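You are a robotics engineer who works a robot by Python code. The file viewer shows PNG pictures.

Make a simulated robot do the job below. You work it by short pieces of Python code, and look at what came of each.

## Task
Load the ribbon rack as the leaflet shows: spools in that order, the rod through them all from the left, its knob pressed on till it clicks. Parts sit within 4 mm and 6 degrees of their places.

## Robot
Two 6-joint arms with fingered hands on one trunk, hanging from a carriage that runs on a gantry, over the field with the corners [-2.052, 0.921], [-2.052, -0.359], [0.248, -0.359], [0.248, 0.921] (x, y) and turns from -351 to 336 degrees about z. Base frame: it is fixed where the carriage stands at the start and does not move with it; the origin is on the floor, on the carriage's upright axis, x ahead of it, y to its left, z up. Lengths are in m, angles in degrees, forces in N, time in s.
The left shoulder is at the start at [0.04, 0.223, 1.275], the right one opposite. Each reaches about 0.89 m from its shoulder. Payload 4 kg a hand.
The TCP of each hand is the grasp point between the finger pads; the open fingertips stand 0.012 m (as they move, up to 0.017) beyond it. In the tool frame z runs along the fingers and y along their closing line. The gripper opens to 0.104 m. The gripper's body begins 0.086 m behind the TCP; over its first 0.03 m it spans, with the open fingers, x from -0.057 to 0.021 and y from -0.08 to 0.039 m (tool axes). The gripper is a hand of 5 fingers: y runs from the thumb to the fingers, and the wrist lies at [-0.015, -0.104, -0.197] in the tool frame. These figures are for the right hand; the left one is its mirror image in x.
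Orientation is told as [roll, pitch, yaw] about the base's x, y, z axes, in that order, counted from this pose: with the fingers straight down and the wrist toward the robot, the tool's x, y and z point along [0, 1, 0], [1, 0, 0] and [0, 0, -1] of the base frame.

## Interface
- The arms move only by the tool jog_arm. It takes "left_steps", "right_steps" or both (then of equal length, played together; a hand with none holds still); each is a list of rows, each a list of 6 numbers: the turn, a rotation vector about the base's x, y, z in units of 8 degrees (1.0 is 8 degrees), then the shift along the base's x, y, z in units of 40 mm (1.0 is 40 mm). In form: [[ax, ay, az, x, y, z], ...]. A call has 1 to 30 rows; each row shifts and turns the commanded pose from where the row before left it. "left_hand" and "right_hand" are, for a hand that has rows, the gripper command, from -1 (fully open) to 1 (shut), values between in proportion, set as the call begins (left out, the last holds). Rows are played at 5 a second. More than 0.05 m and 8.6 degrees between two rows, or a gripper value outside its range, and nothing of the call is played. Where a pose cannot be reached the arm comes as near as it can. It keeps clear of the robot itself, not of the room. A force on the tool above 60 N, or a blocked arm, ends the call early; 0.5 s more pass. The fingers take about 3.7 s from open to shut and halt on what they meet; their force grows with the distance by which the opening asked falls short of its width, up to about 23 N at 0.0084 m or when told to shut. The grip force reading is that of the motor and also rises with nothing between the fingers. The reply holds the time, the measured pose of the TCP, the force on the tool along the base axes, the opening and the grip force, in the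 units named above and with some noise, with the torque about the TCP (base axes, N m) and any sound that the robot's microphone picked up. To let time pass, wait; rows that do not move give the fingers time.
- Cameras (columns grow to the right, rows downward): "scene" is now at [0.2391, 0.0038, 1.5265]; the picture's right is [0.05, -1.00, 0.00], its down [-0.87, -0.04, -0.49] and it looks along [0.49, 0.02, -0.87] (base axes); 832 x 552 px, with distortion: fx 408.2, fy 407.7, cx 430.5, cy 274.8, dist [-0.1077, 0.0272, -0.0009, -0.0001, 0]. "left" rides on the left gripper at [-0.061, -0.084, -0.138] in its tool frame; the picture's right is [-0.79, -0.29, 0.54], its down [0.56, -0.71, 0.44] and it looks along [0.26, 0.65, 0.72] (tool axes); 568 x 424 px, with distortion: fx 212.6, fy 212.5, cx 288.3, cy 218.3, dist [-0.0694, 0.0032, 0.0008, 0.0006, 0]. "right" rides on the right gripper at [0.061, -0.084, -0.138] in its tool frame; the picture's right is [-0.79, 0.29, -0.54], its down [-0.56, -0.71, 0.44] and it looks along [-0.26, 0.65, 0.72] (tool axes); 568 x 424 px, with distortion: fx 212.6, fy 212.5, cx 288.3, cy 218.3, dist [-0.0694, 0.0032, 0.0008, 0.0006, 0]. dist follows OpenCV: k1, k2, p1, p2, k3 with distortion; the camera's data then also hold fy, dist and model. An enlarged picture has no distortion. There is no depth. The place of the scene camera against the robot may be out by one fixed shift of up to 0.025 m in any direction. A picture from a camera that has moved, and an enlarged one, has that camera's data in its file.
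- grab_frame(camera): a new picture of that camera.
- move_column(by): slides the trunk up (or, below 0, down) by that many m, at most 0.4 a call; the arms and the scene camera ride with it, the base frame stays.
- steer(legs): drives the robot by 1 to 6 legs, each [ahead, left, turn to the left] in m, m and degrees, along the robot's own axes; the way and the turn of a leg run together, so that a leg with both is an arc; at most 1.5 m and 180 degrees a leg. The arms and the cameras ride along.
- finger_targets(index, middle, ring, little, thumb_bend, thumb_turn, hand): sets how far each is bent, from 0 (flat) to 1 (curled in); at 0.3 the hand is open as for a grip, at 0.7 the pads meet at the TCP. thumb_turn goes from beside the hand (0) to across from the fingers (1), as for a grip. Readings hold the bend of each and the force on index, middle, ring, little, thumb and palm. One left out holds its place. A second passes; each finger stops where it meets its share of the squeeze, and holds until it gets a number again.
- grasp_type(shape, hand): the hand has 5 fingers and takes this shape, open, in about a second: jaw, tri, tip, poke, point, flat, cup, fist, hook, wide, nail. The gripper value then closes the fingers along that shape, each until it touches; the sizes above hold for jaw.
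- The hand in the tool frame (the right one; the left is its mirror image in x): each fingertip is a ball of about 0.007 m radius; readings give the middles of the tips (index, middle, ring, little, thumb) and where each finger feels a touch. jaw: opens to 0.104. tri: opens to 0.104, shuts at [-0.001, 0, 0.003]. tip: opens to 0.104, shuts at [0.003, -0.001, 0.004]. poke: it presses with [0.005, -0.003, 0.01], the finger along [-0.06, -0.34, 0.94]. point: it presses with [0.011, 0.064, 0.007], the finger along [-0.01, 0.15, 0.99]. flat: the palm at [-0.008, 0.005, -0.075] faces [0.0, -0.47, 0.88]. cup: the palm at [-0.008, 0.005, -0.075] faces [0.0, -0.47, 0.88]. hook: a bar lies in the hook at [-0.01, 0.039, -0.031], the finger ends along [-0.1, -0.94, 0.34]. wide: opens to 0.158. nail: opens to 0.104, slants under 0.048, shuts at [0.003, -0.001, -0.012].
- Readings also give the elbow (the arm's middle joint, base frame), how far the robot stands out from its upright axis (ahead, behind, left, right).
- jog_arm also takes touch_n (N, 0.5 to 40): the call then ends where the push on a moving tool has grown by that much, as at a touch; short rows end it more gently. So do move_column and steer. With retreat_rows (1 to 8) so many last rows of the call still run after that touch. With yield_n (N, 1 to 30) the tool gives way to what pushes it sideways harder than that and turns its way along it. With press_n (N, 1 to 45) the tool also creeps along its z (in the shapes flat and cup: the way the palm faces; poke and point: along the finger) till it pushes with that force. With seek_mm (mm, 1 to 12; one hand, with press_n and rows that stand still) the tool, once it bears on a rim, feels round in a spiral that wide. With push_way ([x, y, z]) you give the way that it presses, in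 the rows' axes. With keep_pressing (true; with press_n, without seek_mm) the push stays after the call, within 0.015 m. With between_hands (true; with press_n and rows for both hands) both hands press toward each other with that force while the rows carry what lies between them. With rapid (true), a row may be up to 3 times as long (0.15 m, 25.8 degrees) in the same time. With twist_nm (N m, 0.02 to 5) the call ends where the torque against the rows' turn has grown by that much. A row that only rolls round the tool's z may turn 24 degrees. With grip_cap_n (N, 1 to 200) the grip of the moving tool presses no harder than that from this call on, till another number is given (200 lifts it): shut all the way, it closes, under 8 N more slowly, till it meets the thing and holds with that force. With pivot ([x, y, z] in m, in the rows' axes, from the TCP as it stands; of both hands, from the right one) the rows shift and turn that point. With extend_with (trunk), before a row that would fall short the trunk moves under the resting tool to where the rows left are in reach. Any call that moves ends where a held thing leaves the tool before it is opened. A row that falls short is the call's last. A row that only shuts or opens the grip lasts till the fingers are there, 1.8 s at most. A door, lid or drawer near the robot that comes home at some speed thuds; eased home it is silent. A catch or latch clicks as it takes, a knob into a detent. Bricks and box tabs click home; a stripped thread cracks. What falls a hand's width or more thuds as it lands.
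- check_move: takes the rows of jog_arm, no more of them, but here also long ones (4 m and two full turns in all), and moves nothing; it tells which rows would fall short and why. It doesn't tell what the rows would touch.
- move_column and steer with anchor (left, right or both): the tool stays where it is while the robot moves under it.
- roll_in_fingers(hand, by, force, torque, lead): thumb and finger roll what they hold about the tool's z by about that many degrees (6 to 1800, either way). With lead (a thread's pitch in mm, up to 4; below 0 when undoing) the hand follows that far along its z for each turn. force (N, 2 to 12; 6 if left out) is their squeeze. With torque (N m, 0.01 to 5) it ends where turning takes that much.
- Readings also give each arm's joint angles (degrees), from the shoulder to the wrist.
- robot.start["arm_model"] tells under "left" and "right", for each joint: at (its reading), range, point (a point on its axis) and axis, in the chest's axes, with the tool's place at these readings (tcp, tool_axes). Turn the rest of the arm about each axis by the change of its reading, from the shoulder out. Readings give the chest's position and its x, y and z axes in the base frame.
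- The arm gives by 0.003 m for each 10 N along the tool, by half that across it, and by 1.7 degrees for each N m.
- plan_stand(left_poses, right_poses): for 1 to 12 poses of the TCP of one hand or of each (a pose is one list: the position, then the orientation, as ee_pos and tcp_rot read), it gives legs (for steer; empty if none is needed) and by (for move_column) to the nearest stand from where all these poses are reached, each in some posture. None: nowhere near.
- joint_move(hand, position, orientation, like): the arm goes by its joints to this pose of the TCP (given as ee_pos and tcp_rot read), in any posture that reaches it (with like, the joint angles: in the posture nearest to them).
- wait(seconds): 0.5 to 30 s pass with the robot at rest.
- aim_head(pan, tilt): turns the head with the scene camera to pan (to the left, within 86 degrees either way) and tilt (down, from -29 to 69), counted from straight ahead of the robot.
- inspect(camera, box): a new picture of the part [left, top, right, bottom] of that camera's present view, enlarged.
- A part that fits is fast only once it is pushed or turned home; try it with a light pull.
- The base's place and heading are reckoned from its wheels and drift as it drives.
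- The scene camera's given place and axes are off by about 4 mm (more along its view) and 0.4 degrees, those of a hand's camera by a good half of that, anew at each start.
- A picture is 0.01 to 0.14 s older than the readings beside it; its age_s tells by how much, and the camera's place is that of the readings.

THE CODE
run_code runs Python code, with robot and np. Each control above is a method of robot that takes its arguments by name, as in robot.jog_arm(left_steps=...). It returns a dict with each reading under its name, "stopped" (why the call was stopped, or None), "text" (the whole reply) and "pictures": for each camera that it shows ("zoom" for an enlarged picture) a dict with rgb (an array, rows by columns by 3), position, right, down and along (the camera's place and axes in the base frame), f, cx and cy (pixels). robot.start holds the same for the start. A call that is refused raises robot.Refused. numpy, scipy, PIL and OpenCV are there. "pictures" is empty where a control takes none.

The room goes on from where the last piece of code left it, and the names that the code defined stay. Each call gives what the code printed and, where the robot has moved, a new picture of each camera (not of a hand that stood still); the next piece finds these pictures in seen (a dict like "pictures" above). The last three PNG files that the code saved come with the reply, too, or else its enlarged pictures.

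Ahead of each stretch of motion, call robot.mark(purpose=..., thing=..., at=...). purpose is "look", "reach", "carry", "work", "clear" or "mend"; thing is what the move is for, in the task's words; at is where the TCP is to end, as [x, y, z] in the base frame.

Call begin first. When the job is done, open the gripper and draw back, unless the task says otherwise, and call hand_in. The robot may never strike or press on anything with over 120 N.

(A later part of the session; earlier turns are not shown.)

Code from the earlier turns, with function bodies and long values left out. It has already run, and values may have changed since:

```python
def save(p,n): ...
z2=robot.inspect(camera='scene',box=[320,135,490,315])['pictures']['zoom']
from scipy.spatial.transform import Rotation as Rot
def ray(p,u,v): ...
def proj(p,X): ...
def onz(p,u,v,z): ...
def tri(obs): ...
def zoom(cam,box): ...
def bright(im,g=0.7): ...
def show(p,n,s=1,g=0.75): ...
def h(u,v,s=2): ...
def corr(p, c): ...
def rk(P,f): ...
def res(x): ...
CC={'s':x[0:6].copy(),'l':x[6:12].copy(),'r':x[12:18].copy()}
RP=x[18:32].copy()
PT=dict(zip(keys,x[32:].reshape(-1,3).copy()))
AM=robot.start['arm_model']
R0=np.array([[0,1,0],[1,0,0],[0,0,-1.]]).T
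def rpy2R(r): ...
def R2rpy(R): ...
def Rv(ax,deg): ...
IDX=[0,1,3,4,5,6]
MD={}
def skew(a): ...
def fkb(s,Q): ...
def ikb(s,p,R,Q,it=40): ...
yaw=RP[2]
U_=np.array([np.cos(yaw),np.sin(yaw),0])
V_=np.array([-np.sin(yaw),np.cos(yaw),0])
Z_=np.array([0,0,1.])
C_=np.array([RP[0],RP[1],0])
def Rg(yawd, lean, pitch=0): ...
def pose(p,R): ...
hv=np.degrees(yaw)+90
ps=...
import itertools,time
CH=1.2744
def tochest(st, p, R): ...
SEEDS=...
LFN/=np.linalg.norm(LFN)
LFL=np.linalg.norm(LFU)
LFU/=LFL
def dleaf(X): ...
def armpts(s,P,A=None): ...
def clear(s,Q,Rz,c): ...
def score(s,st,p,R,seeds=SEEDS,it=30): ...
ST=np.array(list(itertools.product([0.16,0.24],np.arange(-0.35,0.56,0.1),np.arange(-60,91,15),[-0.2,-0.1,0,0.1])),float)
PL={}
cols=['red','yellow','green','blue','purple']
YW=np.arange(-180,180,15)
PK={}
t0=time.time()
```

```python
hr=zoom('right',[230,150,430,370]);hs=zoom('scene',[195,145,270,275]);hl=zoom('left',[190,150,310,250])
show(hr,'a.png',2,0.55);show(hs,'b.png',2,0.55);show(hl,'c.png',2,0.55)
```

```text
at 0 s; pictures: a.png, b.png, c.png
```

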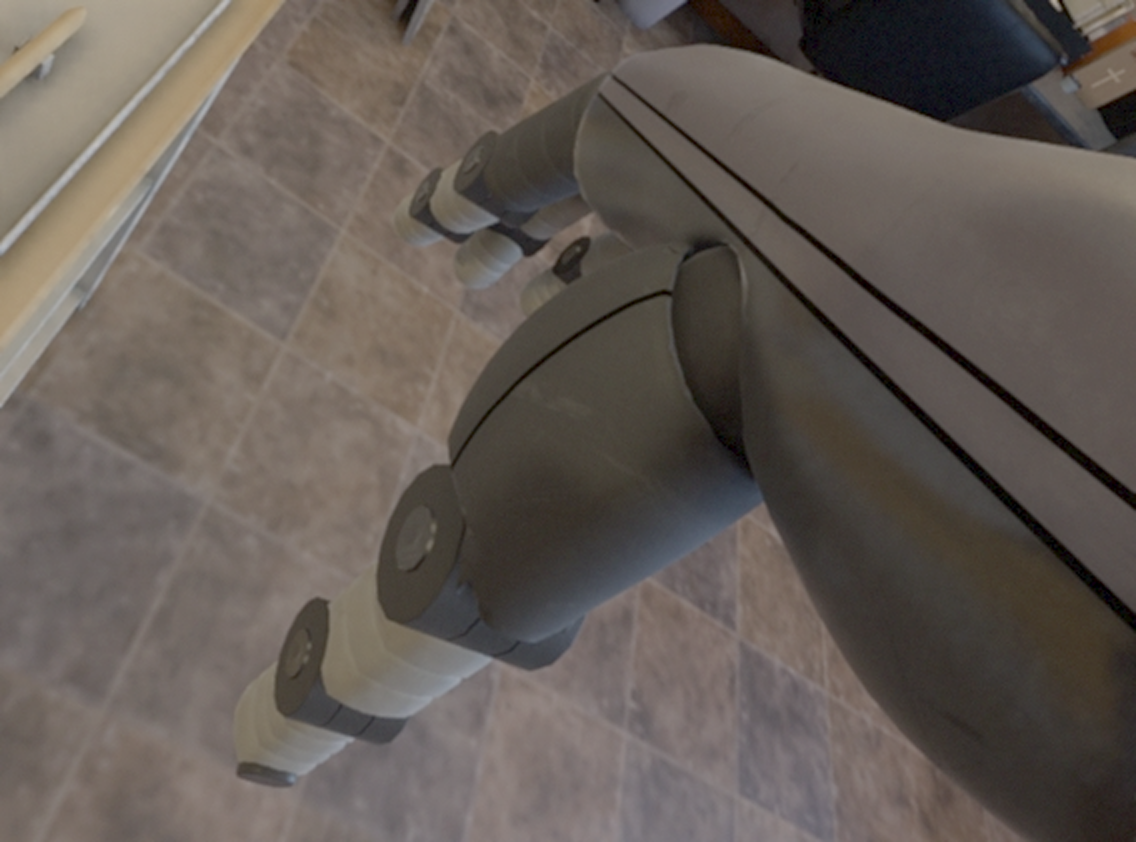

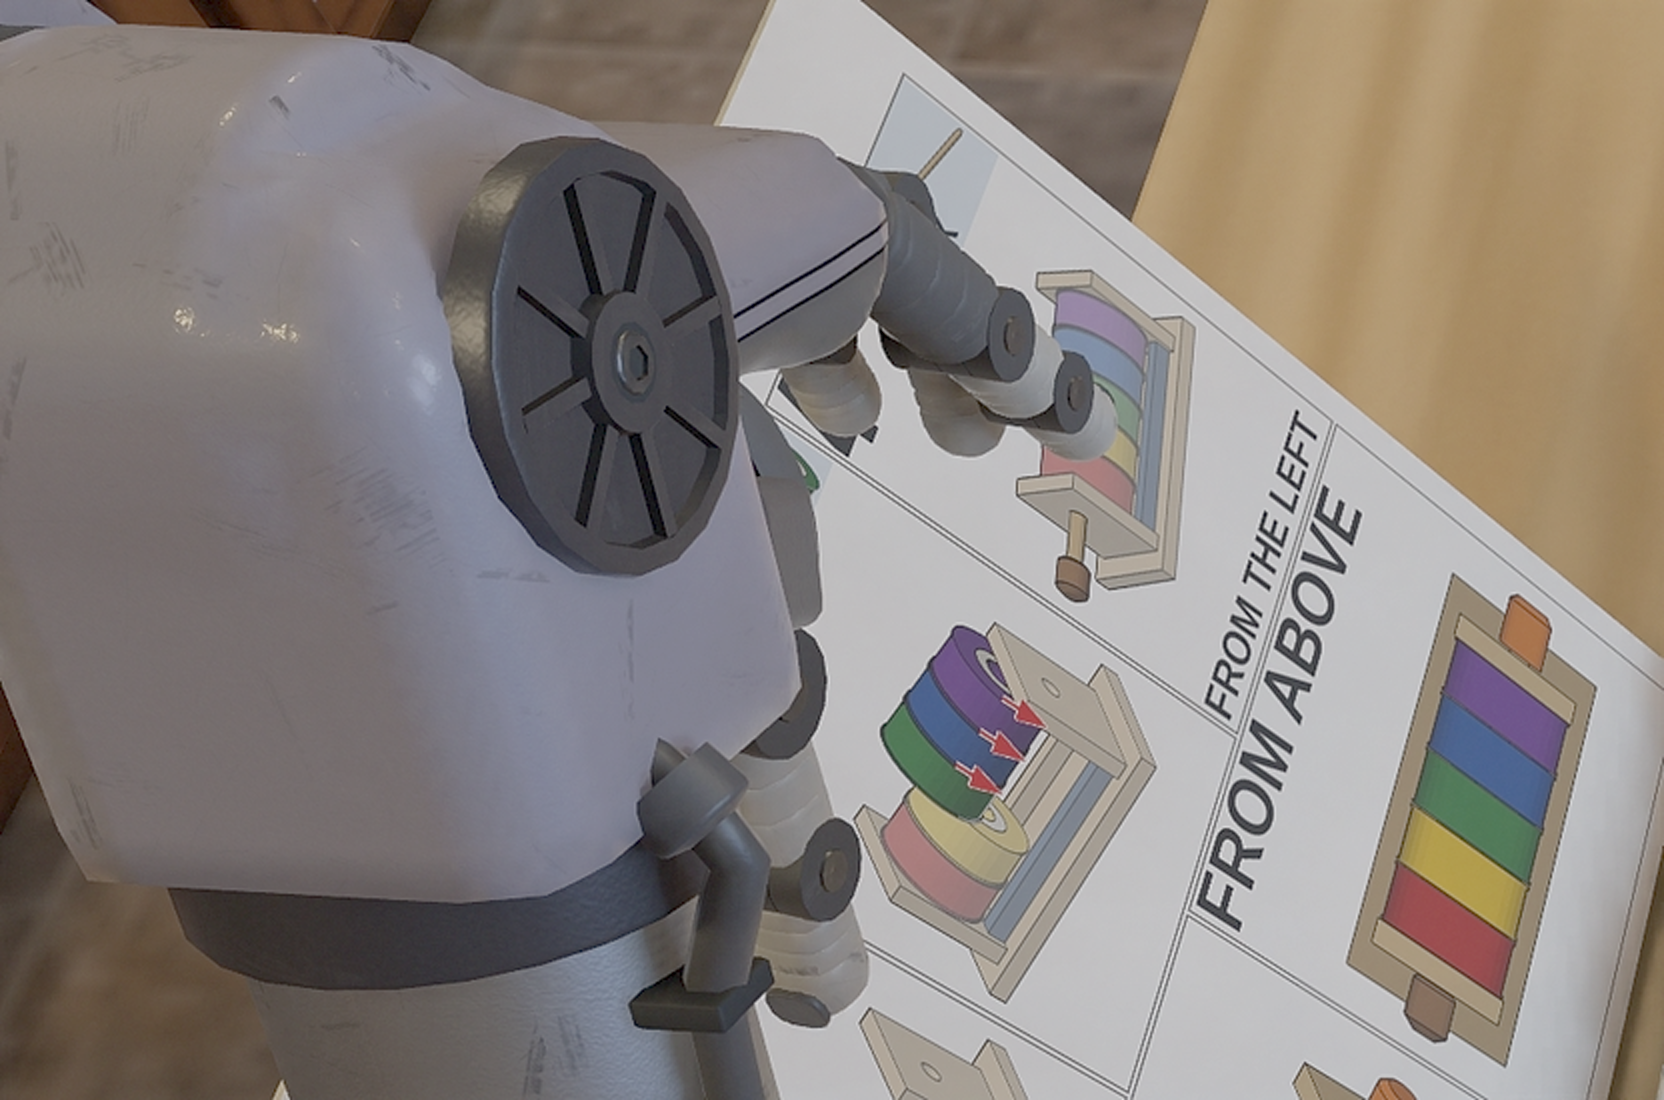

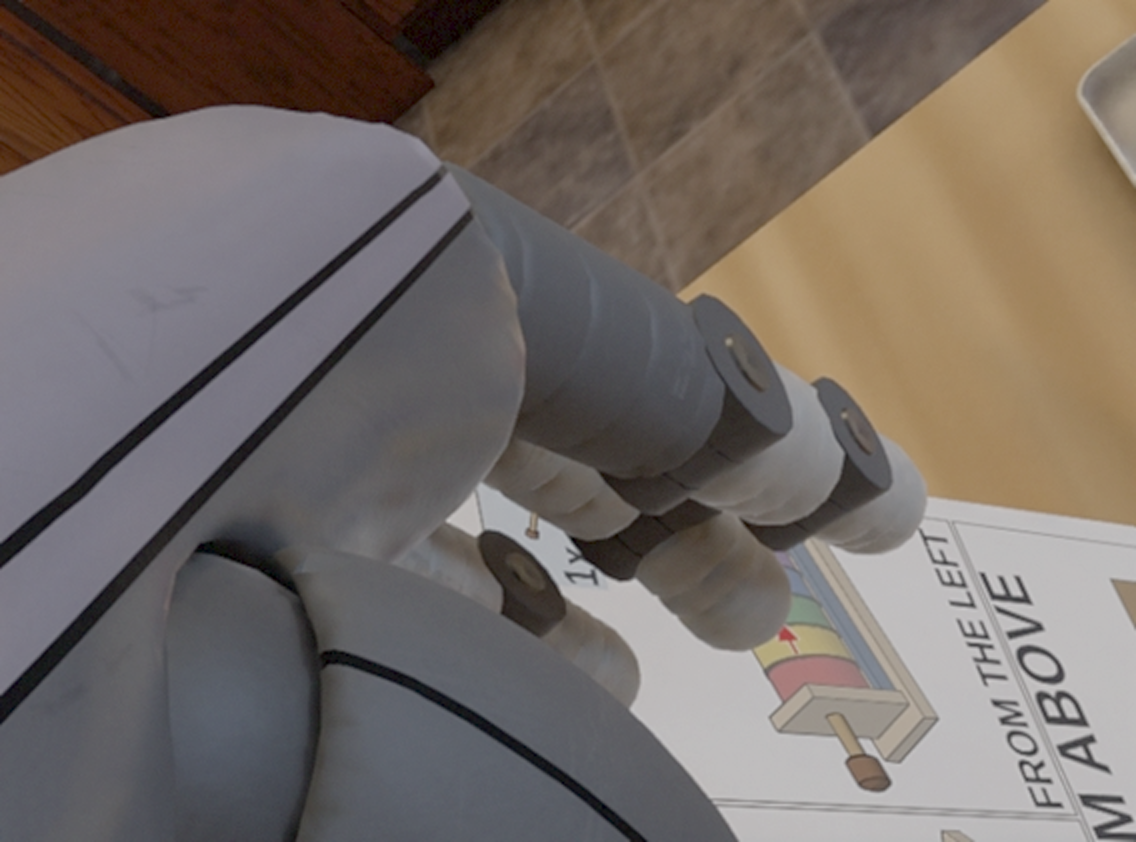

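```python
last=robot.start
def cur(s,r=None):
    r=r or last;return np.array(r[s+'_ee_pos']),rpy2R(r[s+'_tcp_rot'])
def tray(p,s,uv,r=None):
    P,R=cur(s,r);o,d=ray(p,*uv);return R.T@(o-P),R.T@d
def onx(p,s,uv,x,r=None):
    o,d=tray(p,s,uv,r);return o+d*(x-o[0])/d[0]
print('L pip',onx(hl,'left',h(746,362),-0.021),'dip',onx(hl,'left',h(857,430),-0.020),'tip',onx(hl,'left',h(868,495),-0.011),'palm end',onx(hl,'left',h(460,190),-0.02),'palm bulge',onx(hl,'left',h(490,470),-0.012),onx(hl,'left',h(395,558),-0.010))
print('R thumb mcp',onx(hr,'right',h(415,538),0.012),'ip',onx(hr,'right',h(299,652),0.010),'tip',onx(hr,'right',h(277,735),0.0),'thenar',onx(hr,'right',h(520,330),0.005),onx(hr,'right',h(455,420),0.005),onx(hr,'right',h(650,248),0.005))
```

```text
L pip [-0.021   0.0312 -0.0453] dip [-0.02    0.041  -0.0219] tip [-0.011   0.0536 -0.0008] palm end [-0.02    0.0217 -0.0805] palm bulge [-0.012   0.0052 -0.0725] [-0.01   -0.007  -0.0809]
R thumb mcp [ 0.012  -0.0417 -0.0473] ip [ 0.01   -0.0542 -0.0183] tip [ 0.     -0.0624  0.0017] thenar [ 0.005  -0.0005 -0.0493] [ 0.005  -0.0146 -0.0362] [ 0.005   0.0014 -0.0782]
at 0 s; pictures: none, as the robot has not moved
```

```python
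P,R=cur('left');q=corr(hs,CC['s'])
for n,a,b in[('pip',(1013,336),(746,362)),('dip',(1074,392),(857,430)),('tip',(1077,422),(868,495)),('palmend',(886,233),(457,188)),('mid tip',(962,418),(727,588)),('ring tip',(843,397),(585,672))]:
    X,e=tri([(q,*h(*a)),(corr(hl,CC['l']),*h(*b))]);print(n,R.T@(X-P),np.round(e,4))
hl2=zoom('left',[200,230,340,360]);show(hl2,'a.png',2,0.55)
```

```text
pip [-0.0165  0.0475 -0.0332] [0.0003 0.0003]
dip [-0.0165  0.0552 -0.0103] [0.0006 0.0006]
tip [-0.0092  0.0621  0.0058] [0.0005 0.0005]
palmend [-0.0186  0.0281 -0.0776] [0.0003 0.0003]
mid tip [0.0121 0.0622 0.0054] [0.0001 0.0001]
ring tip [0.0379 0.0695 0.0096] [0. 0.]
at 0 s; pictures: a.png
```

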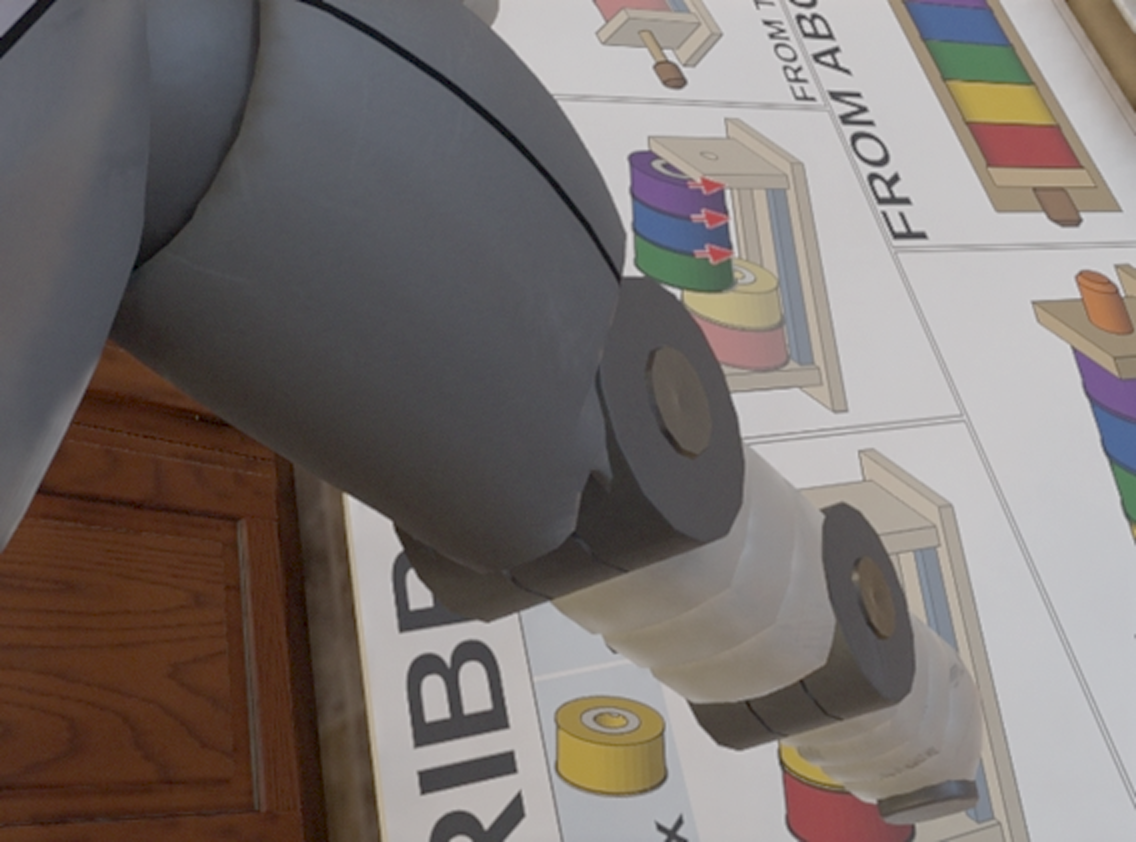

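```python
def handpts(s,w):
    f=(0.104-w)/0.034
    def L(a,b): return np.array(a)*(1-f)+np.array(b)*f
    ch=[([[.010,.020,-.080],L([.0105,.043,-.037],[.01,.0365,-.034]),L([.011,.051,-.014],[.0097,.0405,-.010]),L([.011,.058,.0025],[.0095,.042,.008])],[.012,.009,.008,.007]),
        ([[-.010,.028,-.076],L([-.01,.061,-.040],[-.01,.055,-.035]),L([-.01,.065,-.013],[-.01,.052,-.008]),L([-.01,.059,.004],[-.01,.042,.008])],[.012,.009,.008,.007]),
        ([[.003,-.02,-.09],L([.002,-.031,-.068],[.002,-.026,-.066]),L([0,-.042,-.047],[0,-.034,-.043]),L([0,-.054,-.018],[0,-.041,-.012]),L([0,-.06,.002],[0,-.042,.008])],[.018,.019,.012,.01,.008]),
        ([[-.03,.024,-.08],[-.03,.005,-.038],[-.028,-.018,-.05]],[.012,.009,.008]),
        ([[-.048,.017,-.084],[-.048,.002,-.048],[-.046,-.016,-.057]],[.011,.009,.008]),
        ([[.008,.02,-.082],[.008,-.06,-.125]],[.013,.016]),([[-.045,.017,-.085],[-.042,-.06,-.125]],[.013,.016]),
        ([[-.015,-.06,-.13],[-.015,-.104,-.197]],[.035,.04]),([[.061,-.084,-.138],[.066,-.097,-.152]],[.018,.018])]
    P=[];r=[]
    for pts,rs in ch:
        for i in range(len(pts)-1):
            for t in np.linspace(0,1,5):
                P.append(np.array(pts[i])*(1-t)+np.array(pts[i+1])*t);r.append(rs[i]*(1-t)+rs[i+1]*t)
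    P=np.array(P);
    if s=='left':P[:,0]*=-1
    return P,np.array(r)
ZF=0.770
def dcyl(X,c,ax,r,hh):
    d=X-c;a=d@ax;rr=np.linalg.norm(d-a[...,None]*ax,axis=-1);q=np.stack([rr-r,np.abs(a)-hh],-1)
    return np.linalg.norm(np.maximum(q,0),axis=-1)+np.minimum(q.max(-1),0)
def dbox(X,c,hs,R=np.eye(3)):
    q=np.abs((X-c)@R)-hs;return np.linalg.norm(np.maximum(q,0),axis=-1)+np.minimum(q.max(-1),0)
q=corr(z2,CC['s']);print([onz(q,*uv,0.7805) for uv in[(178,488),(629,517),(632,61),(264,45)]])
def pickclear(s,c,R,rest,w=0.086):
    P,r=handpts(s,w);ctr=np.r_[PT[c][:2],ZF+0.017];X=(P-[0,0,0.010])@R.T+ctr
    d={k:(dcyl(X,np.r_[PT[k][:2],ZF+.014],Z_,.035,.014)-r).min() for k in rest}
    d['rimL']=(dbox(X,np.array([.82,.224,ZF]),np.array([.22,.002,.011]))-r).min()
    d['rimF']=(dbox(X,np.array([1.036,.07,ZF]),np.array([.002,.16,.011]))-r).min()
    d['rimN']=(dbox(X,np.array([.607,.07,ZF]),np.array([.002,.16,.011]))-r).min()
    d['rod']=(dcyl(X,np.array([.766,-.03,.782]),np.array([1.,0,0]),.012,.105)-r).min()
    d['knob']=(dcyl(X,np.array([1.019,-.013,.784]),Z_,.013,.014)-r).min()
    d['leaf']=(dleaf(X)-r).min()
    k=min(d,key=d.get);return k,d[k]
for s,lean in(('left',-50),('right',50),('right',-52)):
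    print(s,lean)
    for i,c in enumerate(cols):
        print(' ',c,[(y,)+(lambda a:(a[0],int(a[1]*1000)))(pickclear(s,c,Rg(y,lean),cols[i+1:])) for y in range(-75,136,15)])
```

```text
[array([0.605 , 0.2259, 0.7805]), array([ 0.5995, -0.0866,  0.7805]), array([ 1.0353, -0.0907,  0.7805]), array([1.0365, 0.2285, 0.7805])]
left -50
  red [(-75, 'rimL', 1), (-60, 'rimL', 0), (-45, 'rimL', -1), (-30, 'rimL', 4), (-15, 'leaf', -1), (0, 'leaf', -38), (15, 'leaf', -17), (30, 'rimL', 0), (45, 'rimL', -4), (60, 'rimL', -6), (75, 'blue', -6), (90, 'blue', -11), (105, 'blue', -12), (120, 'blue', -7), (135, 'rimL', 8)]
  yellow [(-75, 'blue', -17), (-60, 'leaf', -25), (-45, 'leaf', -39), (-30, 'leaf', -35), (-15, 'leaf', -37), (0, 'leaf', -20), (15, 'rimL', -2), (30, 'rimL', 0), (45, 'rimN', 5), (60, 'rimN', 0), (75, 'rimN', -2), (90, 'rimN', -2), (105, 'rimN', -2), (120, 'rimN', 0), (135, 'rimN', 5)]
  green [(-75, 'rimF', 0), (-60, 'rimF', -5), (-45, 'rimF', -3), (-30, 'rimF', -2), (-15, 'rimF', 4), (0, 'rimF', 4), (15, 'rimF', 0), (30, 'rimF', -6), (45, 'rimF', -1), (60, 'rimF', 10), (75, 'rimF', 17), (90, 'rimL', 27), (105, 'rimF', 18), (120, 'rimF', 7), (135, 'rimF', 1)]
  blue [(-75, 'rimL', 4), (-60, 'rimL', 6), (-45, 'leaf', -17), (-30, 'leaf', -36), (-15, 'leaf', -35), (0, 'leaf', -32), (15, 'leaf', -5), (30, 'rimL', -1), (45, 'rimL', -1), (60, 'rimL', 0), (75, 'rimL', -1), (90, 'rimL', 0), (105, 'rimL', 4), (120, 'rimL', 12), (135, 'purple', 2)]
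  purple [(-75, 'rod', 18), (-60, 'rod', 26), (-45, 'rod', 33), (-30, 'leaf', 31), (-15, 'leaf', 37), (0, 'rimL', 52), (15, 'rimL', 56), (30, 'rod', 46), (45, 'rod', 35), (60, 'rod', 26), (75, 'rod', 20), (90, 'rod', 18), (105, 'rod', 18), (120, 'rod', 15), (135, 'rod', 3)]
right 50
  red [(-75, 'blue', -11), (-60, 'blue', -6), (-45, 'rimL', 6), (-30, 'rimL', 15), (-15, 'green', 15), (0, 'green', 8), (15, 'green', 7), (30, 'green', 10), (45, 'green', -5), (60, 'green', -8), (75, 'green', -7), (90, 'rimL', -4), (105, 'rimL', -3), (120, 'rimL', -6), (135, 'rimL', -4)]
  yellow [(-75, 'rimN', -2), (-60, 'rimN', 0), (-45, 'rimN', 5), (-30, 'purple', 13), (-15, 'purple', 9), (0, 'blue', 8), (15, 'purple', -1), (30, 'purple', -8), (45, 'purple', -8), (60, 'purple', -2), (75, 'blue', -9), (90, 'blue', -17), (105, 'blue', -17), (120, 'blue', -13), (135, 'blue', 0)]
  green [(-75, 'rimF', 17), (-60, 'rimF', 10), (-45, 'rimF', -1), (-30, 'rimF', -6), (-15, 'rimF', 0), (0, 'rimF', 4), (15, 'rimF', 4), (30, 'rimF', -2), (45, 'rimF', -3), (60, 'rimF', -5), (75, 'rimF', 0), (90, 'rimF', 8), (105, 'rimF', 9), (120, 'rimF', 2), (135, 'rimF', 1)]
  blue [(-75, 'purple', -1), (-60, 'purple', 0), (-45, 'purple', 3), (-30, 'purple', -9), (-15, 'purple', -14), (0, 'purple', -13), (15, 'purple', -7), (30, 'purple', 11), (45, 'purple', 13), (60, 'purple', 12), (75, 'rimL', 4), (90, 'rimL', 0), (105, 'rimL', -1), (120, 'rimL', 0), (135, 'rimL', -1)]
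  purple [(-75, 'rod', 7), (-60, 'rod', 7), (-45, 'rod', 2), (-30, 'rod', -3), (-15, 'rod', -8), (0, 'rod', -8), (15, 'rod', -6), (30, 'rod', -3), (45, 'rod', 3), (60, 'rod', 15), (75, 'rod', 18), (90, 'rod', 18), (105, 'rod', 20), (120, 'rod', 26), (135, 'rod', 35)]
right -52
  red [(-75, 'rimL', 1), (-60, 'rimL', 0), (-45, 'rimL', 2), (-30, 'rimL', 8), (-15, 'leaf', -11), (0, 'leaf', -22), (15, 'leaf', -3), (30, 'leaf', -5), (45, 'rimL', -5), (60, 'rimL', -6), (75, 'rimL', -4), (90, 'rimL', -5), (105, 'rimL', -6), (120, 'rimL', -1), (135, 'rimL', 8)]
  yellow [(-75, 'leaf', -4), (-60, 'leaf', -9), (-45, 'leaf', -21), (-30, 'leaf', -24), (-15, 'leaf', -16), (0, 'leaf', -4), (15, 'leaf', -14), (30, 'blue', 12), (45, 'rimL', 18), (60, 'rimL', 16), (75, 'rimL', 15), (90, 'rimL', 16), (105, 'rimL', 20), (120, 'rimN', 20), (135, 'rimN', 17)]
  green [(-75, 'rimF', 0), (-60, 'rimF', -5), (-45, 'rimF', -3), (-30, 'rimF', 2), (-15, 'rimF', 5), (0, 'rimF', 3), (15, 'rimF', 0), (30, 'rimF', -6), (45, 'rimF', 0), (60, 'rimF', 10), (75, 'rimF', 17), (90, 'rimF', 28), (105, 'rimF', 18), (120, 'rimF', 7), (135, 'rimF', 1)]
  blue [(-75, 'rimL', 4), (-60, 'rimL', 7), (-45, 'leaf', -26), (-30, 'leaf', -36), (-15, 'leaf', -28), (0, 'leaf', -10), (15, 'leaf', -15), (30, 'leaf', 6), (45, 'rimL', 6), (60, 'rimL', 3), (75, 'rimL', 1), (90, 'rimL', 2), (105, 'rimL', 6), (120, 'purple', 13), (135, 'purple', 15)]
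  purple [(-75, 'rod', 22), (-60, 'rod', 26), (-45, 'leaf', 20), (-30, 'leaf', 14), (-15, 'leaf', 19), (0, 'rimL', 32), (15, 'rimN', 37), (30, 'rimN', 31), (45, 'rimN', 33), (60, 'rod', 26), (75, 'rod', 20), (90, 'rod', 17), (105, 'rod', 18), (120, 'rod', 20), (135, 'rod', 22)]
at 0 s; pictures: none, as the robot has not moved
```

```python
def clear(s,Q,Rz,c,det=False):
    _,_,P,A=fkb(s,Q);pts,rad=armpts(s,P,A)
    W=np.einsum('nij,nkj->nki',Rz,pts)+c[:,None]
    dt=np.linalg.norm(np.stack([np.maximum(0,W[...,2]-0.79),np.maximum(0,np.maximum(-0.12-W[...,1],W[...,1]-0.455))],-1),axis=-1)-rad
    dr=dbox(W,C_+[0,0,.81],np.array([.084,.036,.045]),np.stack([U_,V_,Z_],1))-rad
    dt[:,-2:]+=0.04;dr[:,-2:]+=0.04
    dl=dleaf(W)-rad
    b=np.maximum(0,np.abs(pts-[0,0,0.3])-[0.095,0.13,0.45]);db=np.linalg.norm(b,axis=-1)-rad;db[:,0]+=0.08
    if det:return dt.min(1),dr.min(1),dl.min(1),db.min(1)
    return np.minimum(np.minimum(np.minimum(dt,dr),dl),db).min(1)
ST=np.array(list(itertools.product([0.16,0.20,0.24],np.arange(-0.2,0.46,0.05),np.arange(20,121,10),[-0.05,0,0.05,0.1,0.15])),float)
t0=time.time()
PY={'red':[-30,-15,0,15],'yellow':[-30,-15,0],'green':[-60,-75,5],'blue':[30,45,60],'purple':[-60,-75,-90,60,75,90]}
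PK={c:np.stack([score('right',ST,PT[c]-[0,0,.004],Rg(y,50),SEEDS,22)[0] for y in PY[c]],1) for c in cols}
pk=np.min([PK[c].max(1) for c in cols],0);ok=pk>5;ST2=ST[ok];print(ok.sum(),time.time()-t0)
BE=[-25,-12,0,12,25]
pr=np.stack([np.min([score('right',ST2,C_+u*U_+[0,0,z],Rg(hv-180,-40,b),SEEDS,22)[0] for u in(-.056,0) for z in(.828,.91)],0) for b in BE],1)
pl=np.stack([np.min([score('right',ST2,C_+u*U_+[0,0,z],Rg(hv,-40,b),SEEDS,22)[0] for u in(.02,.05) for z in(.828,.91)],0) for b in BE],1)
for nm,tot in(('both',np.min([pk[ok],pr.max(1),pl.max(1)],0)),('L',np.min([pk[ok],pl.max(1)],0)),('R',np.min([pk[ok],pr.max(1)],0))):
  print(nm)
  for i in np.argsort(-tot)[:8]:
    print(ST2[i],round(tot[i],1),pr[i].round(),pl[i].round(),{c:PK[c][ok][i].round().astype(int).tolist() for c in cols})
```

```text
499 16.163859367370605
both
[  0.24  -0.1  110.     0.15] 7.7 [-99. -99. -99.   3.  10.] [  0.   8. -99. -99. -99.] {'red': [24, 26, 27, 28], 'yellow': [-4, 4, 17], 'green': [19, -99, -99], 'blue': [21, 26, -99], 'purple': [1, 6, 16, -99, -99, -99]}
[  0.24  -0.1  100.     0.15] 7.1 [ 2.  5.  9. 15. 21.] [  7. -99. -99. -99. -99.] {'red': [15, 27, 34, 34], 'yellow': [-5, 0, 19], 'green': [13, -99, -99], 'blue': [25, 24, -99], 'purple': [8, 6, 16, 20, -99, -99]}
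[  0.24  -0.05 100.     0.15] 6.9 [-99. -99.   1.   7.  14.] [  7. -99. -99. -99. -99.] {'red': [22, 29, 29, 30], 'yellow': [-4, 4, 17], 'green': [15, 13, -99], 'blue': [21, 25, -99], 'purple': [8, 6, 17, -99, -99, -99]}
[ 0.2  -0.   90.    0.15] 6.1 [-99. -99.   2.   8.  17.] [  6.   2. -99. -99. -99.] {'red': [23, 34, 34, -99], 'yellow': [-5, 5, 19], 'green': [15, -99, -99], 'blue': [27, 21, -99], 'purple': [8, 6, 20, -99, -99, -99]}
[  0.2   -0.   100.     0.15] 5.9 [-99. -99. -99. -99.   6.] [  6.   1. -99. -99. -99.] {'red': [27, 28, 27, -99], 'yellow': [-3, 8, 14], 'green': [15, -99, -99], 'blue': [23, -99, -99], 'purple': [7, 6, 23, -99, -99, -99]}
[  0.24  -0.   100.     0.15] 5.9 [-99. -99. -99.   0.   7.] [  6. -99. -99. -99. -99.] {'red': [25, 24, 25, 27], 'yellow': [-4, 8, 15], 'green': [20, 15, -99], 'blue': [18, 26, -99], 'purple': [8, 6, 20, -99, -99, -99]}
[  0.24  -0.05 110.     0.15] 4.3 [-99. -99. -99. -99.   4.] [  7.   1. -99. -99. -99.] {'red': [24, 22, 23, 26], 'yellow': [-3, 8, 14], 'green': [23, 17, -99], 'blue': [19, 25, -99], 'purple': [3, 6, 18, -99, -99, -99]}
[  0.24  -0.2  100.     0.1 ] 3.3 [15. 17. 21. 27. 26.] [-99.   3. -99. -99. -99.] {'red': [3, 8, 27, 31], 'yellow': [-5, -5, 13], 'green': [0, -99, 34], 'blue': [29, 25, 18], 'purple': [5, 8, 6, 24, 21, -99]}
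L
[  0.24  -0.1  110.     0.15] 7.7 [-99. -99. -99.   3.  10.] [  0.   8. -99. -99. -99.] {'red': [24, 26, 27, 28], 'yellow': [-4, 4, 17], 'green': [19, -99, -99], 'blue': [21, 26, -99], 'purple': [1, 6, 16, -99, -99, -99]}
[  0.24  -0.1  120.     0.15] 7.6 [-99. -99. -99. -99.   1.] [  1.   8.   1. -99. -99.] {'red': [22, 20, 23, -99], 'yellow': [-2, 8, 14], 'green': [13, -99, -99], 'blue': [18, -99, -99], 'purple': [-5, 7, 19, -99, -99, -99]}
[  0.2  -0.1 120.    0.1] 7.3 [-99. -99. -99. -99. -99.] [  7. -99. -99. -99. -99.] {'red': [12, 10, 13, 17], 'yellow': [-2, 7, 4], 'green': [22, 11, -99], 'blue': [9, 15, -99], 'purple': [-5, 7, 17, -99, -99, -99]}
[  0.24  -0.1  100.     0.15] 7.1 [ 2.  5.  9. 15. 21.] [  7. -99. -99. -99. -99.] {'red': [15, 27, 34, 34], 'yellow': [-5, 0, 19], 'green': [13, -99, -99], 'blue': [25, 24, -99], 'purple': [8, 6, 16, 20, -99, -99]}
[  0.24  -0.05 110.     0.15] 7.0 [-99. -99. -99. -99.   4.] [  7.   1. -99. -99. -99.] {'red': [24, 22, 23, 26], 'yellow': [-3, 8, 14], 'green': [23, 17, -99], 'blue': [19, 25, -99], 'purple': [3, 6, 18, -99, -99, -99]}
[  0.24  -0.05 100.     0.15] 6.9 [-99. -99.   1.   7.  14.] [  7. -99. -99. -99. -99.] {'red': [22, 29, 29, 30], 'yellow': [-4, 4, 17], 'green': [15, 13, -99], 'blue': [21, 25, -99], 'purple': [8, 6, 17, -99, -99, -99]}
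[  0.2   -0.15 120.     0.1 ] 6.4 [-99. -99. -99. -99. -99.] [  1.   6.   0.   3. -99.] {'red': [17, 14, 16, 19], 'yellow': [-2, 5, 8], 'green': [15, -99, -99], 'blue': [11, 16, -99], 'purple': [-6, 7, 16, -99, -99, -99]}
[  0.2   -0.   100.     0.15] 6.3 [-99. -99. -99. -99.   6.] [  6.   1. -99. -99. -99.] {'red': [27, 28, 27, -99], 'yellow': [-3, 8, 14], 'green': [15, -99, -99], 'blue': [23, -99, -99], 'purple': [7, 6, 23, -99, -99, -99]}
R
[ 0.2   0.05 60.    0.1 ] 18.8 [ 12.  21.  13.   3. -99.] [-99. -99. -99. -99. -99.] {'red': [12, 13, 27, 27], 'yellow': [-5, -6, 19], 'green': [18, 24, -99], 'blue': [27, 27, 27], 'purple': [11, 26, 18, 28, -99, -99]}
[ 0.24 -0.   70.    0.15] 18.3 [14. 21. 21. 13.  5.] [-99. -99. -99. -99. -99.] {'red': [25, 27, 27, 20], 'yellow': [-5, -2, 18], 'green': [22, -99, -99], 'blue': [19, 28, 28], 'purple': [9, 28, 18, 25, -99, -99]}
[ 0.16  0.05 60.    0.1 ] 17.7 [ 11.  21.  15.   4. -99.] [-99. -99. -99. -99.   2.] {'red': [10, 34, 34, 27], 'yellow': [-5, -6, 18], 'green': [24, -99, -99], 'blue': [27, 27, -99], 'purple': [11, 22, 20, -99, -99, -99]}
[ 0.2   0.05 50.    0.1 ] 17.4 [ 18.   6. -99. -99. -99.] [-99. -99. -99. -99. -99.] {'red': [11, 23, 34, 27], 'yellow': [-4, -4, 17], 'green': [27, -99, -99], 'blue': [27, 27, -99], 'purple': [13, 27, 25, 28, -99, -99]}
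[ 0.2  0.2 40.   0.1] 17.3 [  1.  18.   5. -99. -99.] [-99. -99. -99. -99. -99.] {'red': [-99, 34, 28, 27], 'yellow': [-4, 8, 17], 'green': [22, 27, -99], 'blue': [27, 27, -99], 'purple': [12, 27, 27, -99, -99, -99]}
[ 0.24  0.05 70.    0.1 ] 17.2 [-99.   6.  13.  18.   8.] [-99. -99. -99. -99. -99.] {'red': [16, 19, 34, 23], 'yellow': [-5, -5, 19], 'green': [7, 8, 17], 'blue': [21, 17, 26], 'purple': [9, 22, 11, 22, 26, 30]}
[ 0.24  0.2  30.    0.1 ] 16.9 [ 17.   2. -99. -99. -99.] [-99. -99. -99. -99. -99.] {'red': [10, 34, 29, 27], 'yellow': [-1, 8, 19], 'green': [27, 27, -99], 'blue': [27, 27, -99], 'purple': [15, 27, 26, -99, -99, -99]}
[ 0.2   0.1  70.    0.15] 16.7 [-99.   1.   9.  17.  11.] [-99. -99. -99. -99. -99.] {'red': [26, 34, 32, -99], 'yellow': [-5, 8, 19], 'green': [17, -99, -99], 'blue': [20, 17, -99], 'purple': [8, 18, 12, -99, -99, -99]}
at 0 s; pictures: none, as the robot has not moved
```

```python
ST=np.array(list(itertools.product([0.12,0.18,0.24],np.arange(-0.35,0.21,0.05),np.arange(-40,71,10),[-0.15,-0.1,-0.05,0,0.05,0.1,0.15])),float)
t0=time.time()
sc=lambda s,p,R:score(s,ST,np.array(p,float),R,SEEDS,22)[0]
PYp=[-45,-30,-15,0,15,30,45,60,75,90,105,120]
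pp=np.stack([sc('left',PT['purple']-[0,0,.004],Rg(y,-50)) for y in PYp],1)
ppl=np.stack([np.min([sc('left',C_+.05*U_+[0,0,z],Rg(hv-180,40,b)) for z in(.828,.91)],0) for b in BE],1)
rp=np.stack([sc('left',[.67,-.03,.786],Rg(90,0,b)) for b in(-12,0,12)],1)
BI=[-15,0,15,30,45]
ri=np.stack([np.min([sc('left',C_+u*U_+[0,0,.83],Rg(hv,0,b)) for u in(-.30,-.2,-.093)],0) for b in BI],1)
kp=np.stack([sc('right',[1.019,-.0135,.79],Rg(90,l)) for l in(-30,-45,-55)],1)
kpl=np.stack([sc('right',C_+.12*U_+[0,0,.826],Rg(hv,45,b)) for b in(-20,0,20)],1)
print(time.time()-t0)
m=lambda *a:np.min([x.max(1) for x in a],0)
for nm,tot in(('all',m(pp,ppl,rp,ri,kp,kpl)),('no kp',m(pp,ppl,rp,ri,kpl)),('purple+rodpick',m(pp,ppl,rp)),('ins+knob',m(ri,kp,kpl))):
  print(nm)
  for i in np.argsort(-tot)[:5]:
    print(ST[i],round(tot[i],1),*[x[i].round().astype(int).tolist() for x in(pp,ppl,rp,ri,kp,kpl)])
```

```text
59.41323280334473
all
[  0.12  -0.35 -40.    -0.15] -99.0 [-99, -99, 5, -99, -99, -99, -99, -99, -99, -99, -99, -99] [-99, -99, -99, -99, -99] [-99, -99, -99] [-99, -99, -99, -99, -99] [-99, -99, -99] [-99, -99, -99]
[  0.12  -0.35 -40.    -0.1 ] -99.0 [-99, -99, 1, -99, -99, -99, -99, -99, -99, -99, -99, 15] [-99, -99, -99, -99, -99] [-99, -99, 10] [-99, -99, -99, -99, -99] [-99, -99, -99] [-99, -99, -99]
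[  0.12  -0.35 -40.    -0.05] -99.0 [-99, -99, -99, 15, 2, -99, -99, -99, -99, 2, 3, -99] [-99, -99, -99, -99, -99] [-99, 20, 6] [-99, -99, -99, -99, -99] [-99, -99, -99] [-99, -99, -99]
[  0.12  -0.35 -40.     0.  ] -99.0 [-99, -99, -99, -99, 19, 12, 6, 8, -12, 1, -99, -99] [-99, -99, -99, -99, -99] [18, 25, 6] [-99, -99, -99, -99, -99] [-99, -99, -99] [-99, -99, -99]
[  0.12  -0.35 -40.     0.05] -99.0 [-99, -99, -99, -99, 15, 21, 20, 16, 1, -99, -99, -99] [-99, -99, -99, -99, -99] [33, 17, 10] [-99, -99, -99, -99, -99] [-99, -99, -99] [-99, -99, -99]
no kp
[ 0.18 -0.15  0.    0.15] 11.3 [-99, -99, -99, -99, -99, 27, -99, 5, 9, 13, -99, -99] [33, 35, 29, 22, 15] [12, 7, -99] [2, 1, 3, 7, 12] [-99, -99, -99] [8, 10, 11]
[ 0.12 -0.15  0.    0.1 ] 10.2 [-99, -99, -99, -99, -99, 26, -99, 7, 12, 14, -99, -99] [32, 27, 23, 17, 13] [12, -99, -99] [3, 2, 3, 6, 10] [-99, -99, -99] [8, 10, 11]
[  0.18  -0.1  -10.     0.15] 9.8 [-99, -99, -99, 20, 27, 27, 20, 3, 8, 15, -99, -99] [28, 36, 37, 29, 26] [15, 10, -99] [-99, -99, -99, 4, 10] [-99, -99, -99] [7, 9, 11]
[ 0.24 -0.15  0.    0.15] 9.6 [-99, -99, -99, 20, 27, 27, -99, 5, 10, 12, 9, -99] [28, 35, 34, 26, 17] [10, 5, 2] [-99, -99, -99, 1, 10] [-99, -99, -99] [6, 9, 10]
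[  0.12  -0.1  -10.     0.15] 9.5 [-99, -99, -99, -99, -99, 29, -99, 5, 7, -99, -99, -99] [35, 40, 36, 29, 23] [14, -99, -99] [4, 3, 4, 8, 11] [-99, -99, -99] [-99, 10, -99]
purple+rodpick
[  0.12  -0.35 -10.     0.1 ] 30.4 [-99, -99, -99, -99, -99, -99, 32, -99, 12, 23, 27, -99] [-99, 22, 32, 16, 5] [30, 26, 24] [-99, -99, -99, -99, 5] [-99, -99, -99] [-99, -99, -99]
[  0.12  -0.25 -20.     0.15] 27.0 [-99, -99, -99, -99, -99, 27, -99, 14, 7, 27, 27, -99] [14, 19, 26, 32, 15] [28, 25, 24] [-99, -99, -99, 1, 10] [-99, -99, -99] [-99, -99, -99]
[  0.18  -0.35 -10.     0.15] 26.8 [-99, -99, -99, -99, -99, -99, 24, 3, 8, 27, 27, -99] [8, 18, 30, 19, -99] [29, 25, 24] [-99, -99, -99, 4, 14] [-99, -99, -99] [-99, -99, -99]
[  0.12  -0.35 -10.     0.15] 26.8 [-99, -99, -99, -99, -99, -99, -99, -99, 7, 27, -99, -99] [26, 35, 29, 15, -99] [30, 26, 27] [-99, -99, -99, 6, 16] [-99, -99, -99] [-99, -99, -99]
[  0.12  -0.3  -10.     0.15] 26.4 [-99, -99, -99, -99, -99, -99, -99, 3, 8, 27, -99, -99] [30, 37, 33, 20, 5] [25, 22, 26] [-99, -99, 1, 5, 14] [-99, -99, -99] [-99, -99, -99]
ins+knob
[ 0.24 -0.35 60.    0.05] 22.0 [-99, -99, -99, -99, -99, -99, -99, -99, -99, -99, -99, -99] [-99, -99, -99, -99, -99] [-99, -99, -99] [-99, -99, 3, 23, 12] [-99, 22, 1] [23, 8, 18]
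[ 0.24 -0.3  60.    0.05] 17.7 [-99, -99, -99, -99, -99, -99, -99, -99, -99, -99, -99, -99] [-99, -99, -99, -99, -99] [-99, -99, -99] [-99, -99, -99, 18, 7] [38, 42, -99] [24, 12, 21]
[ 0.24 -0.3  60.    0.  ] 15.6 [-99, -99, -99, -99, -99, -99, -99, -99, -99, -99, -99, -99] [-99, -99, -99, -99, -99] [-99, -99, -99] [-99, -99, -99, 16, 3] [48, 44, 29] [27, 16, 26]
[ 0.24 -0.35 60.    0.  ] 15.3 [-99, -99, -99, -99, -99, -99, -99, -99, -99, -99, -99, -99] [-99, -99, -99, -99, -99] [-99, -99, -99] [-99, -99, 0, 15, 7] [38, 39, 27] [22, 14, 21]
[ 0.24 -0.35 70.    0.  ] 13.3 [-99, -99, -99, -99, -99, -99, -99, -99, -99, -99, -99, -99] [-99, -99, -99, -99, -99] [-99, -99, -99] [-99, -99, -99, 13, 1] [55, 44, 20] [26, 15, 12]
at 0 s; pictures: none, as the robot has not moved
```

```python
def allsol(s,st,p,R):
    st=np.tile(np.array(st,float),(len(SEEDS),1));pc,Rc,Rz,c=tochest(st,p,R)
    Q,err,mar,P=ikb(s,pc,Rc,SEEDS.copy(),50);cl=clear(s,Q,Rz,c);out=[]
    for q,e,m_,c_ in zip(Q,err,mar,cl):
        if e<5e-4 and not any(np.abs(np.degrees(q)-o[0]).max()<2 for o in out): out.append((np.degrees(q),m_,c_))
    return out
def pr_(n,o): print('  ',n,' | '.join(f"{q.round().astype(int).tolist()} m{m:.0f} c{c*1000:.0f}" for q,m,c in o))
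for st in([0.22,0.03,65,0.1],[0.24,-0.1,80,0.1],[0.24,-0.2,90,0.08]):
    print(st)
    for c,ys in(('red',(-30,-10,10)),('yellow',(-20,-10,0)),('green',(-65,8)),('blue',(-45,35,50))):
        for y in ys: pr_((c,y),allsol('right',st,PT[c]-[0,0,.004],Rg(y,50)))
    for u in(-.056,.026):
        for b in(-12,0): 
            for z in(.828,.92): pr_((u,b,z),allsol('right',st,C_+u*U_+[0,0,z],Rg(hv-180,-40,b)))
```

```text
[0.22, 0.03, 65, 0.1]
   ('red', -30) [-12, 23, 65, -59, -32, 171] m1 c23 | [-13, 34, 82, 150, 42, -31] m14 c54
   ('red', -10) [-16, 41, 77, 155, 18, -38] m9 c54 | [-15, 35, 59, -99, -10, -149] m23 c46
   ('red', 10) [-15, 37, 73, 71, -3, 32] m51 c66 | [-12, 32, 57, -13, 13, 111] m54 c34
   ('yellow', -20) [-36, 17, 108, 130, 42, -33] m30 c-11
   ('yellow', -10) [-38, 22, 107, 132, 34, -34] m28 c-8
   ('yellow', 0) [-39, 28, 105, 134, 25, -34] m27 c18 | [-37, 22, 84, -103, -18, -160] m12 c37
   ('green', -65) [8, 32, 57, 149, 60, -20] m15 c54
   ('green', 8) 
   ('blue', -45) [-18, 7, 78, -64, -53, 170] m2 c16 | [-20, 18, 98, 136, 64, -28] m28 c53
   ('blue', 35) [-23, 45, 77, 135, -22, -35] m29 c54 | [-21, 33, 60, -34, 32, 119] m45 c30
   ('blue', 50) [-14, 45, 66, 128, -43, -38] m36 c54 | [-11, 36, 45, -46, 52, 119] m43 c30
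   (-0.056, -12, 0.828) [-39, 1, 127, 42, -103, -172] m0 c80 | [-38, 21, 108, -120, 85, 0] m28 c77
   (-0.056, -12, 0.92) [-40, 30, 126, -114, 87, 16] m18 c130
   (-0.056, 0, 0.828) [-33, 6, 122, 54, -109, -161] m6 c73 | [-31, 20, 101, -116, 95, 4] m20 c73
   (-0.056, 0, 0.92) [-36, 14, 141, 66, -112, -144] m3 c126 | [-34, 28, 118, -107, 97, 19] m18 c153
   (0.026, -12, 0.828) [-47, 27, 127, 62, -85, -168] m4 c80 | [-45, 36, 105, -105, 74, -6] m21 c80
   (0.026, -12, 0.92) [-55, 57, 122, -94, 61, 7] m11 c172
   (0.026, 0, 0.828) [-40, 28, 122, 72, -94, -162] m10 c73 | [-38, 34, 98, -102, 87, -2] m28 c73
   (0.026, 0, 0.92) [-50, 53, 139, 86, -75, -148] m5 c165 | [-46, 50, 116, -90, 79, 10] m20 c165
[0.24, -0.1, 80, 0.1]
   ('red', -30) [-12, 35, 80, 151, 53, -24] m13 c53
   ('red', -10) [-18, 41, 78, 151, 32, -26] m13 c53
   ('red', 10) [-19, 46, 72, 144, 8, -24] m20 c53 | [-17, 46, 57, -152, -8, -88] m12 c67
   ('yellow', -20) [-28, 3, 84, -75, -45, 172] m0 c-42 | [-29, 13, 105, 130, 56, -31] m34 c-11
   ('yellow', -10) [-32, 18, 106, 133, 47, -32] m31 c-8
   ('yellow', 0) [-34, 23, 105, 135, 38, -33] m29 c18
   ('green', -65) [9, 35, 50, 154, 67, -13] m10 c54
   ('green', 8) [-2, 38, 28, 1, 23, 108] m26 c36 | [-4, 49, 34, 163, -20, -46] m1 c55
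   ('blue', -45) [-13, 19, 92, 138, 76, -22] m26 c54
   ('blue', 35) [-25, 32, 69, -12, 17, 106] m41 c37
   ('blue', 50) [-20, 47, 69, 141, -29, -41] m23 c54 | [-18, 35, 53, -32, 38, 118] m48 c30
   (-0.056, -12, 0.828) [-30, -2, 124, 42, -97, -159] m13 c80 | [-29, 17, 105, -121, 81, 13] m34 c78
   (-0.056, -12, 0.92) [-31, -2, 141, 45, -110, -147] m3 c106 | [-30, 24, 122, -116, 86, 29] m22 c145
   (-0.056, 0, 0.828) [-26, 6, 119, 57, -101, -149] m14 c73 | [-24, 17, 97, -113, 88, 15] m27 c73
   (-0.056, 0, 0.92) [-27, 11, 136, 65, -105, -133] m8 c146 | [-25, 24, 114, -107, 92, 31] m23 c155
   (0.026, -12, 0.828) [-41, 19, 127, 58, -83, -156] m16 c80 | [-39, 31, 105, -107, 70, 7] m27 c80
   (0.026, -12, 0.92) [-45, 47, 122, -99, 64, 23] m21 c172
   (0.026, 0, 0.828) [-35, 25, 121, 72, -87, -150] m22 c73 | [-33, 30, 97, -100, 81, 9] m33 c73
   (0.026, 0, 0.92) [-42, 43, 138, 82, -75, -136] m6 c165 | [-39, 43, 115, -91, 75, 22] m27 c165
[0.24, -0.2, 90, 0.08]
   ('red', -30) [-8, 27, 61, -43, -50, 172] m0 c23 | [-9, 40, 76, 157, 59, -21] m7 c54
   ('red', -10) [-17, 46, 76, 158, 38, -23] m6 c54
   ('red', 10) [-19, 50, 70, 151, 14, -21] m13 c54 | [-18, 47, 52, -121, -9, -112] m43 c68
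   ('yellow', -20) [-21, 6, 84, -63, -55, 166] m6 c-43 | [-22, 18, 104, 137, 67, -30] m27 c-12
   ('yellow', -10) [-25, 10, 85, -64, -46, 166] m6 c-16 | [-26, 23, 105, 140, 58, -31] m24 c-7
   ('yellow', 0) [-28, 15, 86, -65, -37, 167] m5 c22 | [-29, 28, 105, 143, 49, -32] m21 c19
   ('green', -65) [16, 39, 39, 157, 68, -12] m7 c54
   ('green', 8) [-11, 44, 45, 48, 8, 75] m43 c63
   ('blue', -45) [-7, 24, 87, 145, 84, -20] m19 c54
   ('blue', 35) [-29, 49, 84, 121, 4, -4] m37 c55
   ('blue', 50) [-21, 52, 67, 152, -23, -41] m12 c54 | [-20, 39, 56, -22, 30, 118] m46 c30
   (-0.056, -12, 0.828) [-23, 7, 122, 50, -92, -143] m22 c80 | [-21, 22, 102, -115, 77, 23] m38 c80
   (-0.056, -12, 0.92) [-22, 12, 139, 55, -99, -128] m5 c142 | [-20, 30, 117, -110, 81, 39] m27 c170
   (-0.056, 0, 0.828) [-19, 15, 117, 66, -92, -137] m23 c73 | [-17, 22, 94, -105, 84, 23] m31 c73
   (-0.056, 0, 0.92) [-20, 24, 133, 74, -92, -121] m11 c165 | [-17, 30, 109, -100, 85, 39] m30 c157
   (0.026, -12, 0.828) [-35, 27, 127, 64, -75, -142] m17 c80 | [-33, 35, 104, -101, 66, 17] m33 c80
   (0.026, -12, 0.92) [-42, 48, 143, 70, -63, -124] m1 c160 | [-39, 53, 120, -93, 58, 32] m24 c172
   (0.026, 0, 0.828) [-31, 32, 120, 80, -78, -141] m24 c73 | [-28, 34, 96, -93, 76, 17] m38 c73
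   (0.026, 0, 0.92) [-38, 56, 136, 91, -61, -128] m8 c165 | [-34, 49, 112, -83, 68, 29] m32 c165
at 0 s; pictures: none, as the robot has not moved
```

```python
ST=np.array(list(itertools.product([0.15,0.195,0.24],np.arange(-0.3,0.46,0.04),np.arange(10,101,7.5),[0,0.04,0.08,0.12,0.16])),float)
SP=np.radians([[-20,30,80,-100,80,10],[-20,30,70,-30,40,120],[-20,30,80,60,30,40],[-20,30,80,140,40,-30]])
def sc2(p,R,st):
    best=np.full(len(st),-99.);bq=np.zeros((len(st),6))
    for sd_ in SP:
        a,q=score('right',st,np.array(p,float),R,[sd_],25);q=np.degrees(q);a=np.minimum(a,q[:,4]-8)
        up=a>best;best[up]=a[up];bq[up]=q[up]
    return best,bq
PY={'red':[-30,-15,0,15,28],'yellow':[-3,5],'green':[-65,8],'blue':[35,55]}
t0=time.time()
PK={c:np.stack([np.min([sc2(PT[c]+[0,0,dz],Rg(y,50),ST)[0] for dz in(-.004,.05)],0) for y in PY[c]],1) for c in PY}
pk=np.min([PK[c].max(1) for c in PY],0);ok=pk>5;ST2=ST[ok];print(ok.sum(),time.time()-t0)
BE=[-20,-10,0,10]
pr=np.stack([np.min([sc2(C_+u*U_+[0,0,z],Rg(hv-180,-40,b),ST2)[0] for u in(-.056,0.03) for z in(.828,.91)],0) for b in BE],1)
tot=np.min([pk[ok],pr.max(1)],0)
for i in np.argsort(-tot)[:14]:
    print(ST2[i],round(tot[i],1),pr[i].round(),{c:PK[c][ok][i].round().astype(int).tolist() for c in PY})
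```

```text
95 15.129692077636719
[ 0.24 -0.06 70.    0.12] 13.3 [22. 19. 13.  8.] {'red': [11, 5, -99, -1, 15], 'yellow': [3, 14], 'green': [13, -99], 'blue': [12, 15]}
[ 0.24  0.06 62.5   0.08] 13.0 [-99.   6.  14.   9.] {'red': [4, 2, 0, 1, 13], 'yellow': [4, 13], 'green': [4, 13], 'blue': [13, 14]}
[ 0.24  0.02 62.5   0.08] 11.6 [12. 16.  9.  3.] {'red': [5, -35, -99, 2, 13], 'yellow': [3, 13], 'green': [8, 12], 'blue': [13, 13]}
[ 0.195  0.02  62.5    0.04 ] 11.2 [-99. -99.  13.   5.] {'red': [-54, -38, -22, 5, 12], 'yellow': [3, 11], 'green': [3, 12], 'blue': [12, 12]}
[ 0.195  0.06  62.5    0.04 ] 10.6 [-99. -99. -99.  11.] {'red': [-53, -35, -99, 3, 12], 'yellow': [5, 13], 'green': [-74, 13], 'blue': [13, 13]}
[ 0.24  0.1  62.5   0.16] 10.4 [ 3.  9. 15. 15.] {'red': [17, 9, -1, 16, -99], 'yellow': [10, 4], 'green': [12, -99], 'blue': [19, -71]}
[ 0.24  0.02 70.    0.16] 9.8 [10. 15. 21. 16.] {'red': [16, 15, 0, 7, -99], 'yellow': [8, 10], 'green': [11, -99], 'blue': [19, 11]}
[ 0.24  0.22 55.    0.16] 9.7 [-99. -99.   4.  12.] {'red': [16, 2, 6, -99, -99], 'yellow': [10, 4], 'green': [10, -99], 'blue': [20, -99]}
[ 0.24  0.1  62.5   0.08] 9.7 [-99. -99.   2.  11.] {'red': [5, 8, 2, -3, 14], 'yellow': [7, 10], 'green': [-73, 15], 'blue': [14, 15]}
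[ 0.24  0.1  55.    0.04] 9.6 [-99. -99.  10.   2.] {'red': [-50, -35, -20, 6, 11], 'yellow': [3, 14], 'green': [3, 12], 'blue': [12, 13]}
[ 0.195 -0.02  70.     0.04 ] 9.5 [-99. -99.  10.  13.] {'red': [-58, -41, -99, -99, 12], 'yellow': [4, 15], 'green': [-78, 10], 'blue': [4, 13]}
[ 0.24 -0.06 85.    0.08] 9.2 [-99. -99.   5.  11.] {'red': [-99, 5, 18, 9, 11], 'yellow': [7, 13], 'green': [-99, 9], 'blue': [6, 18]}
[ 0.24 -0.02 70.    0.12] 8.8 [14. 20. 18. 11.] {'red': [10, 7, 2, -3, 16], 'yellow': [4, 14], 'green': [9, -99], 'blue': [12, 16]}
[ 0.24  0.14 62.5   0.16] 8.8 [-99.   1.   8.  15.] {'red': [19, 9, 1, 19, -99], 'yellow': [11, 7], 'green': [9, -99], 'blue': [20, -99]}
at 0 s; pictures: none, as the robot has not moved
```

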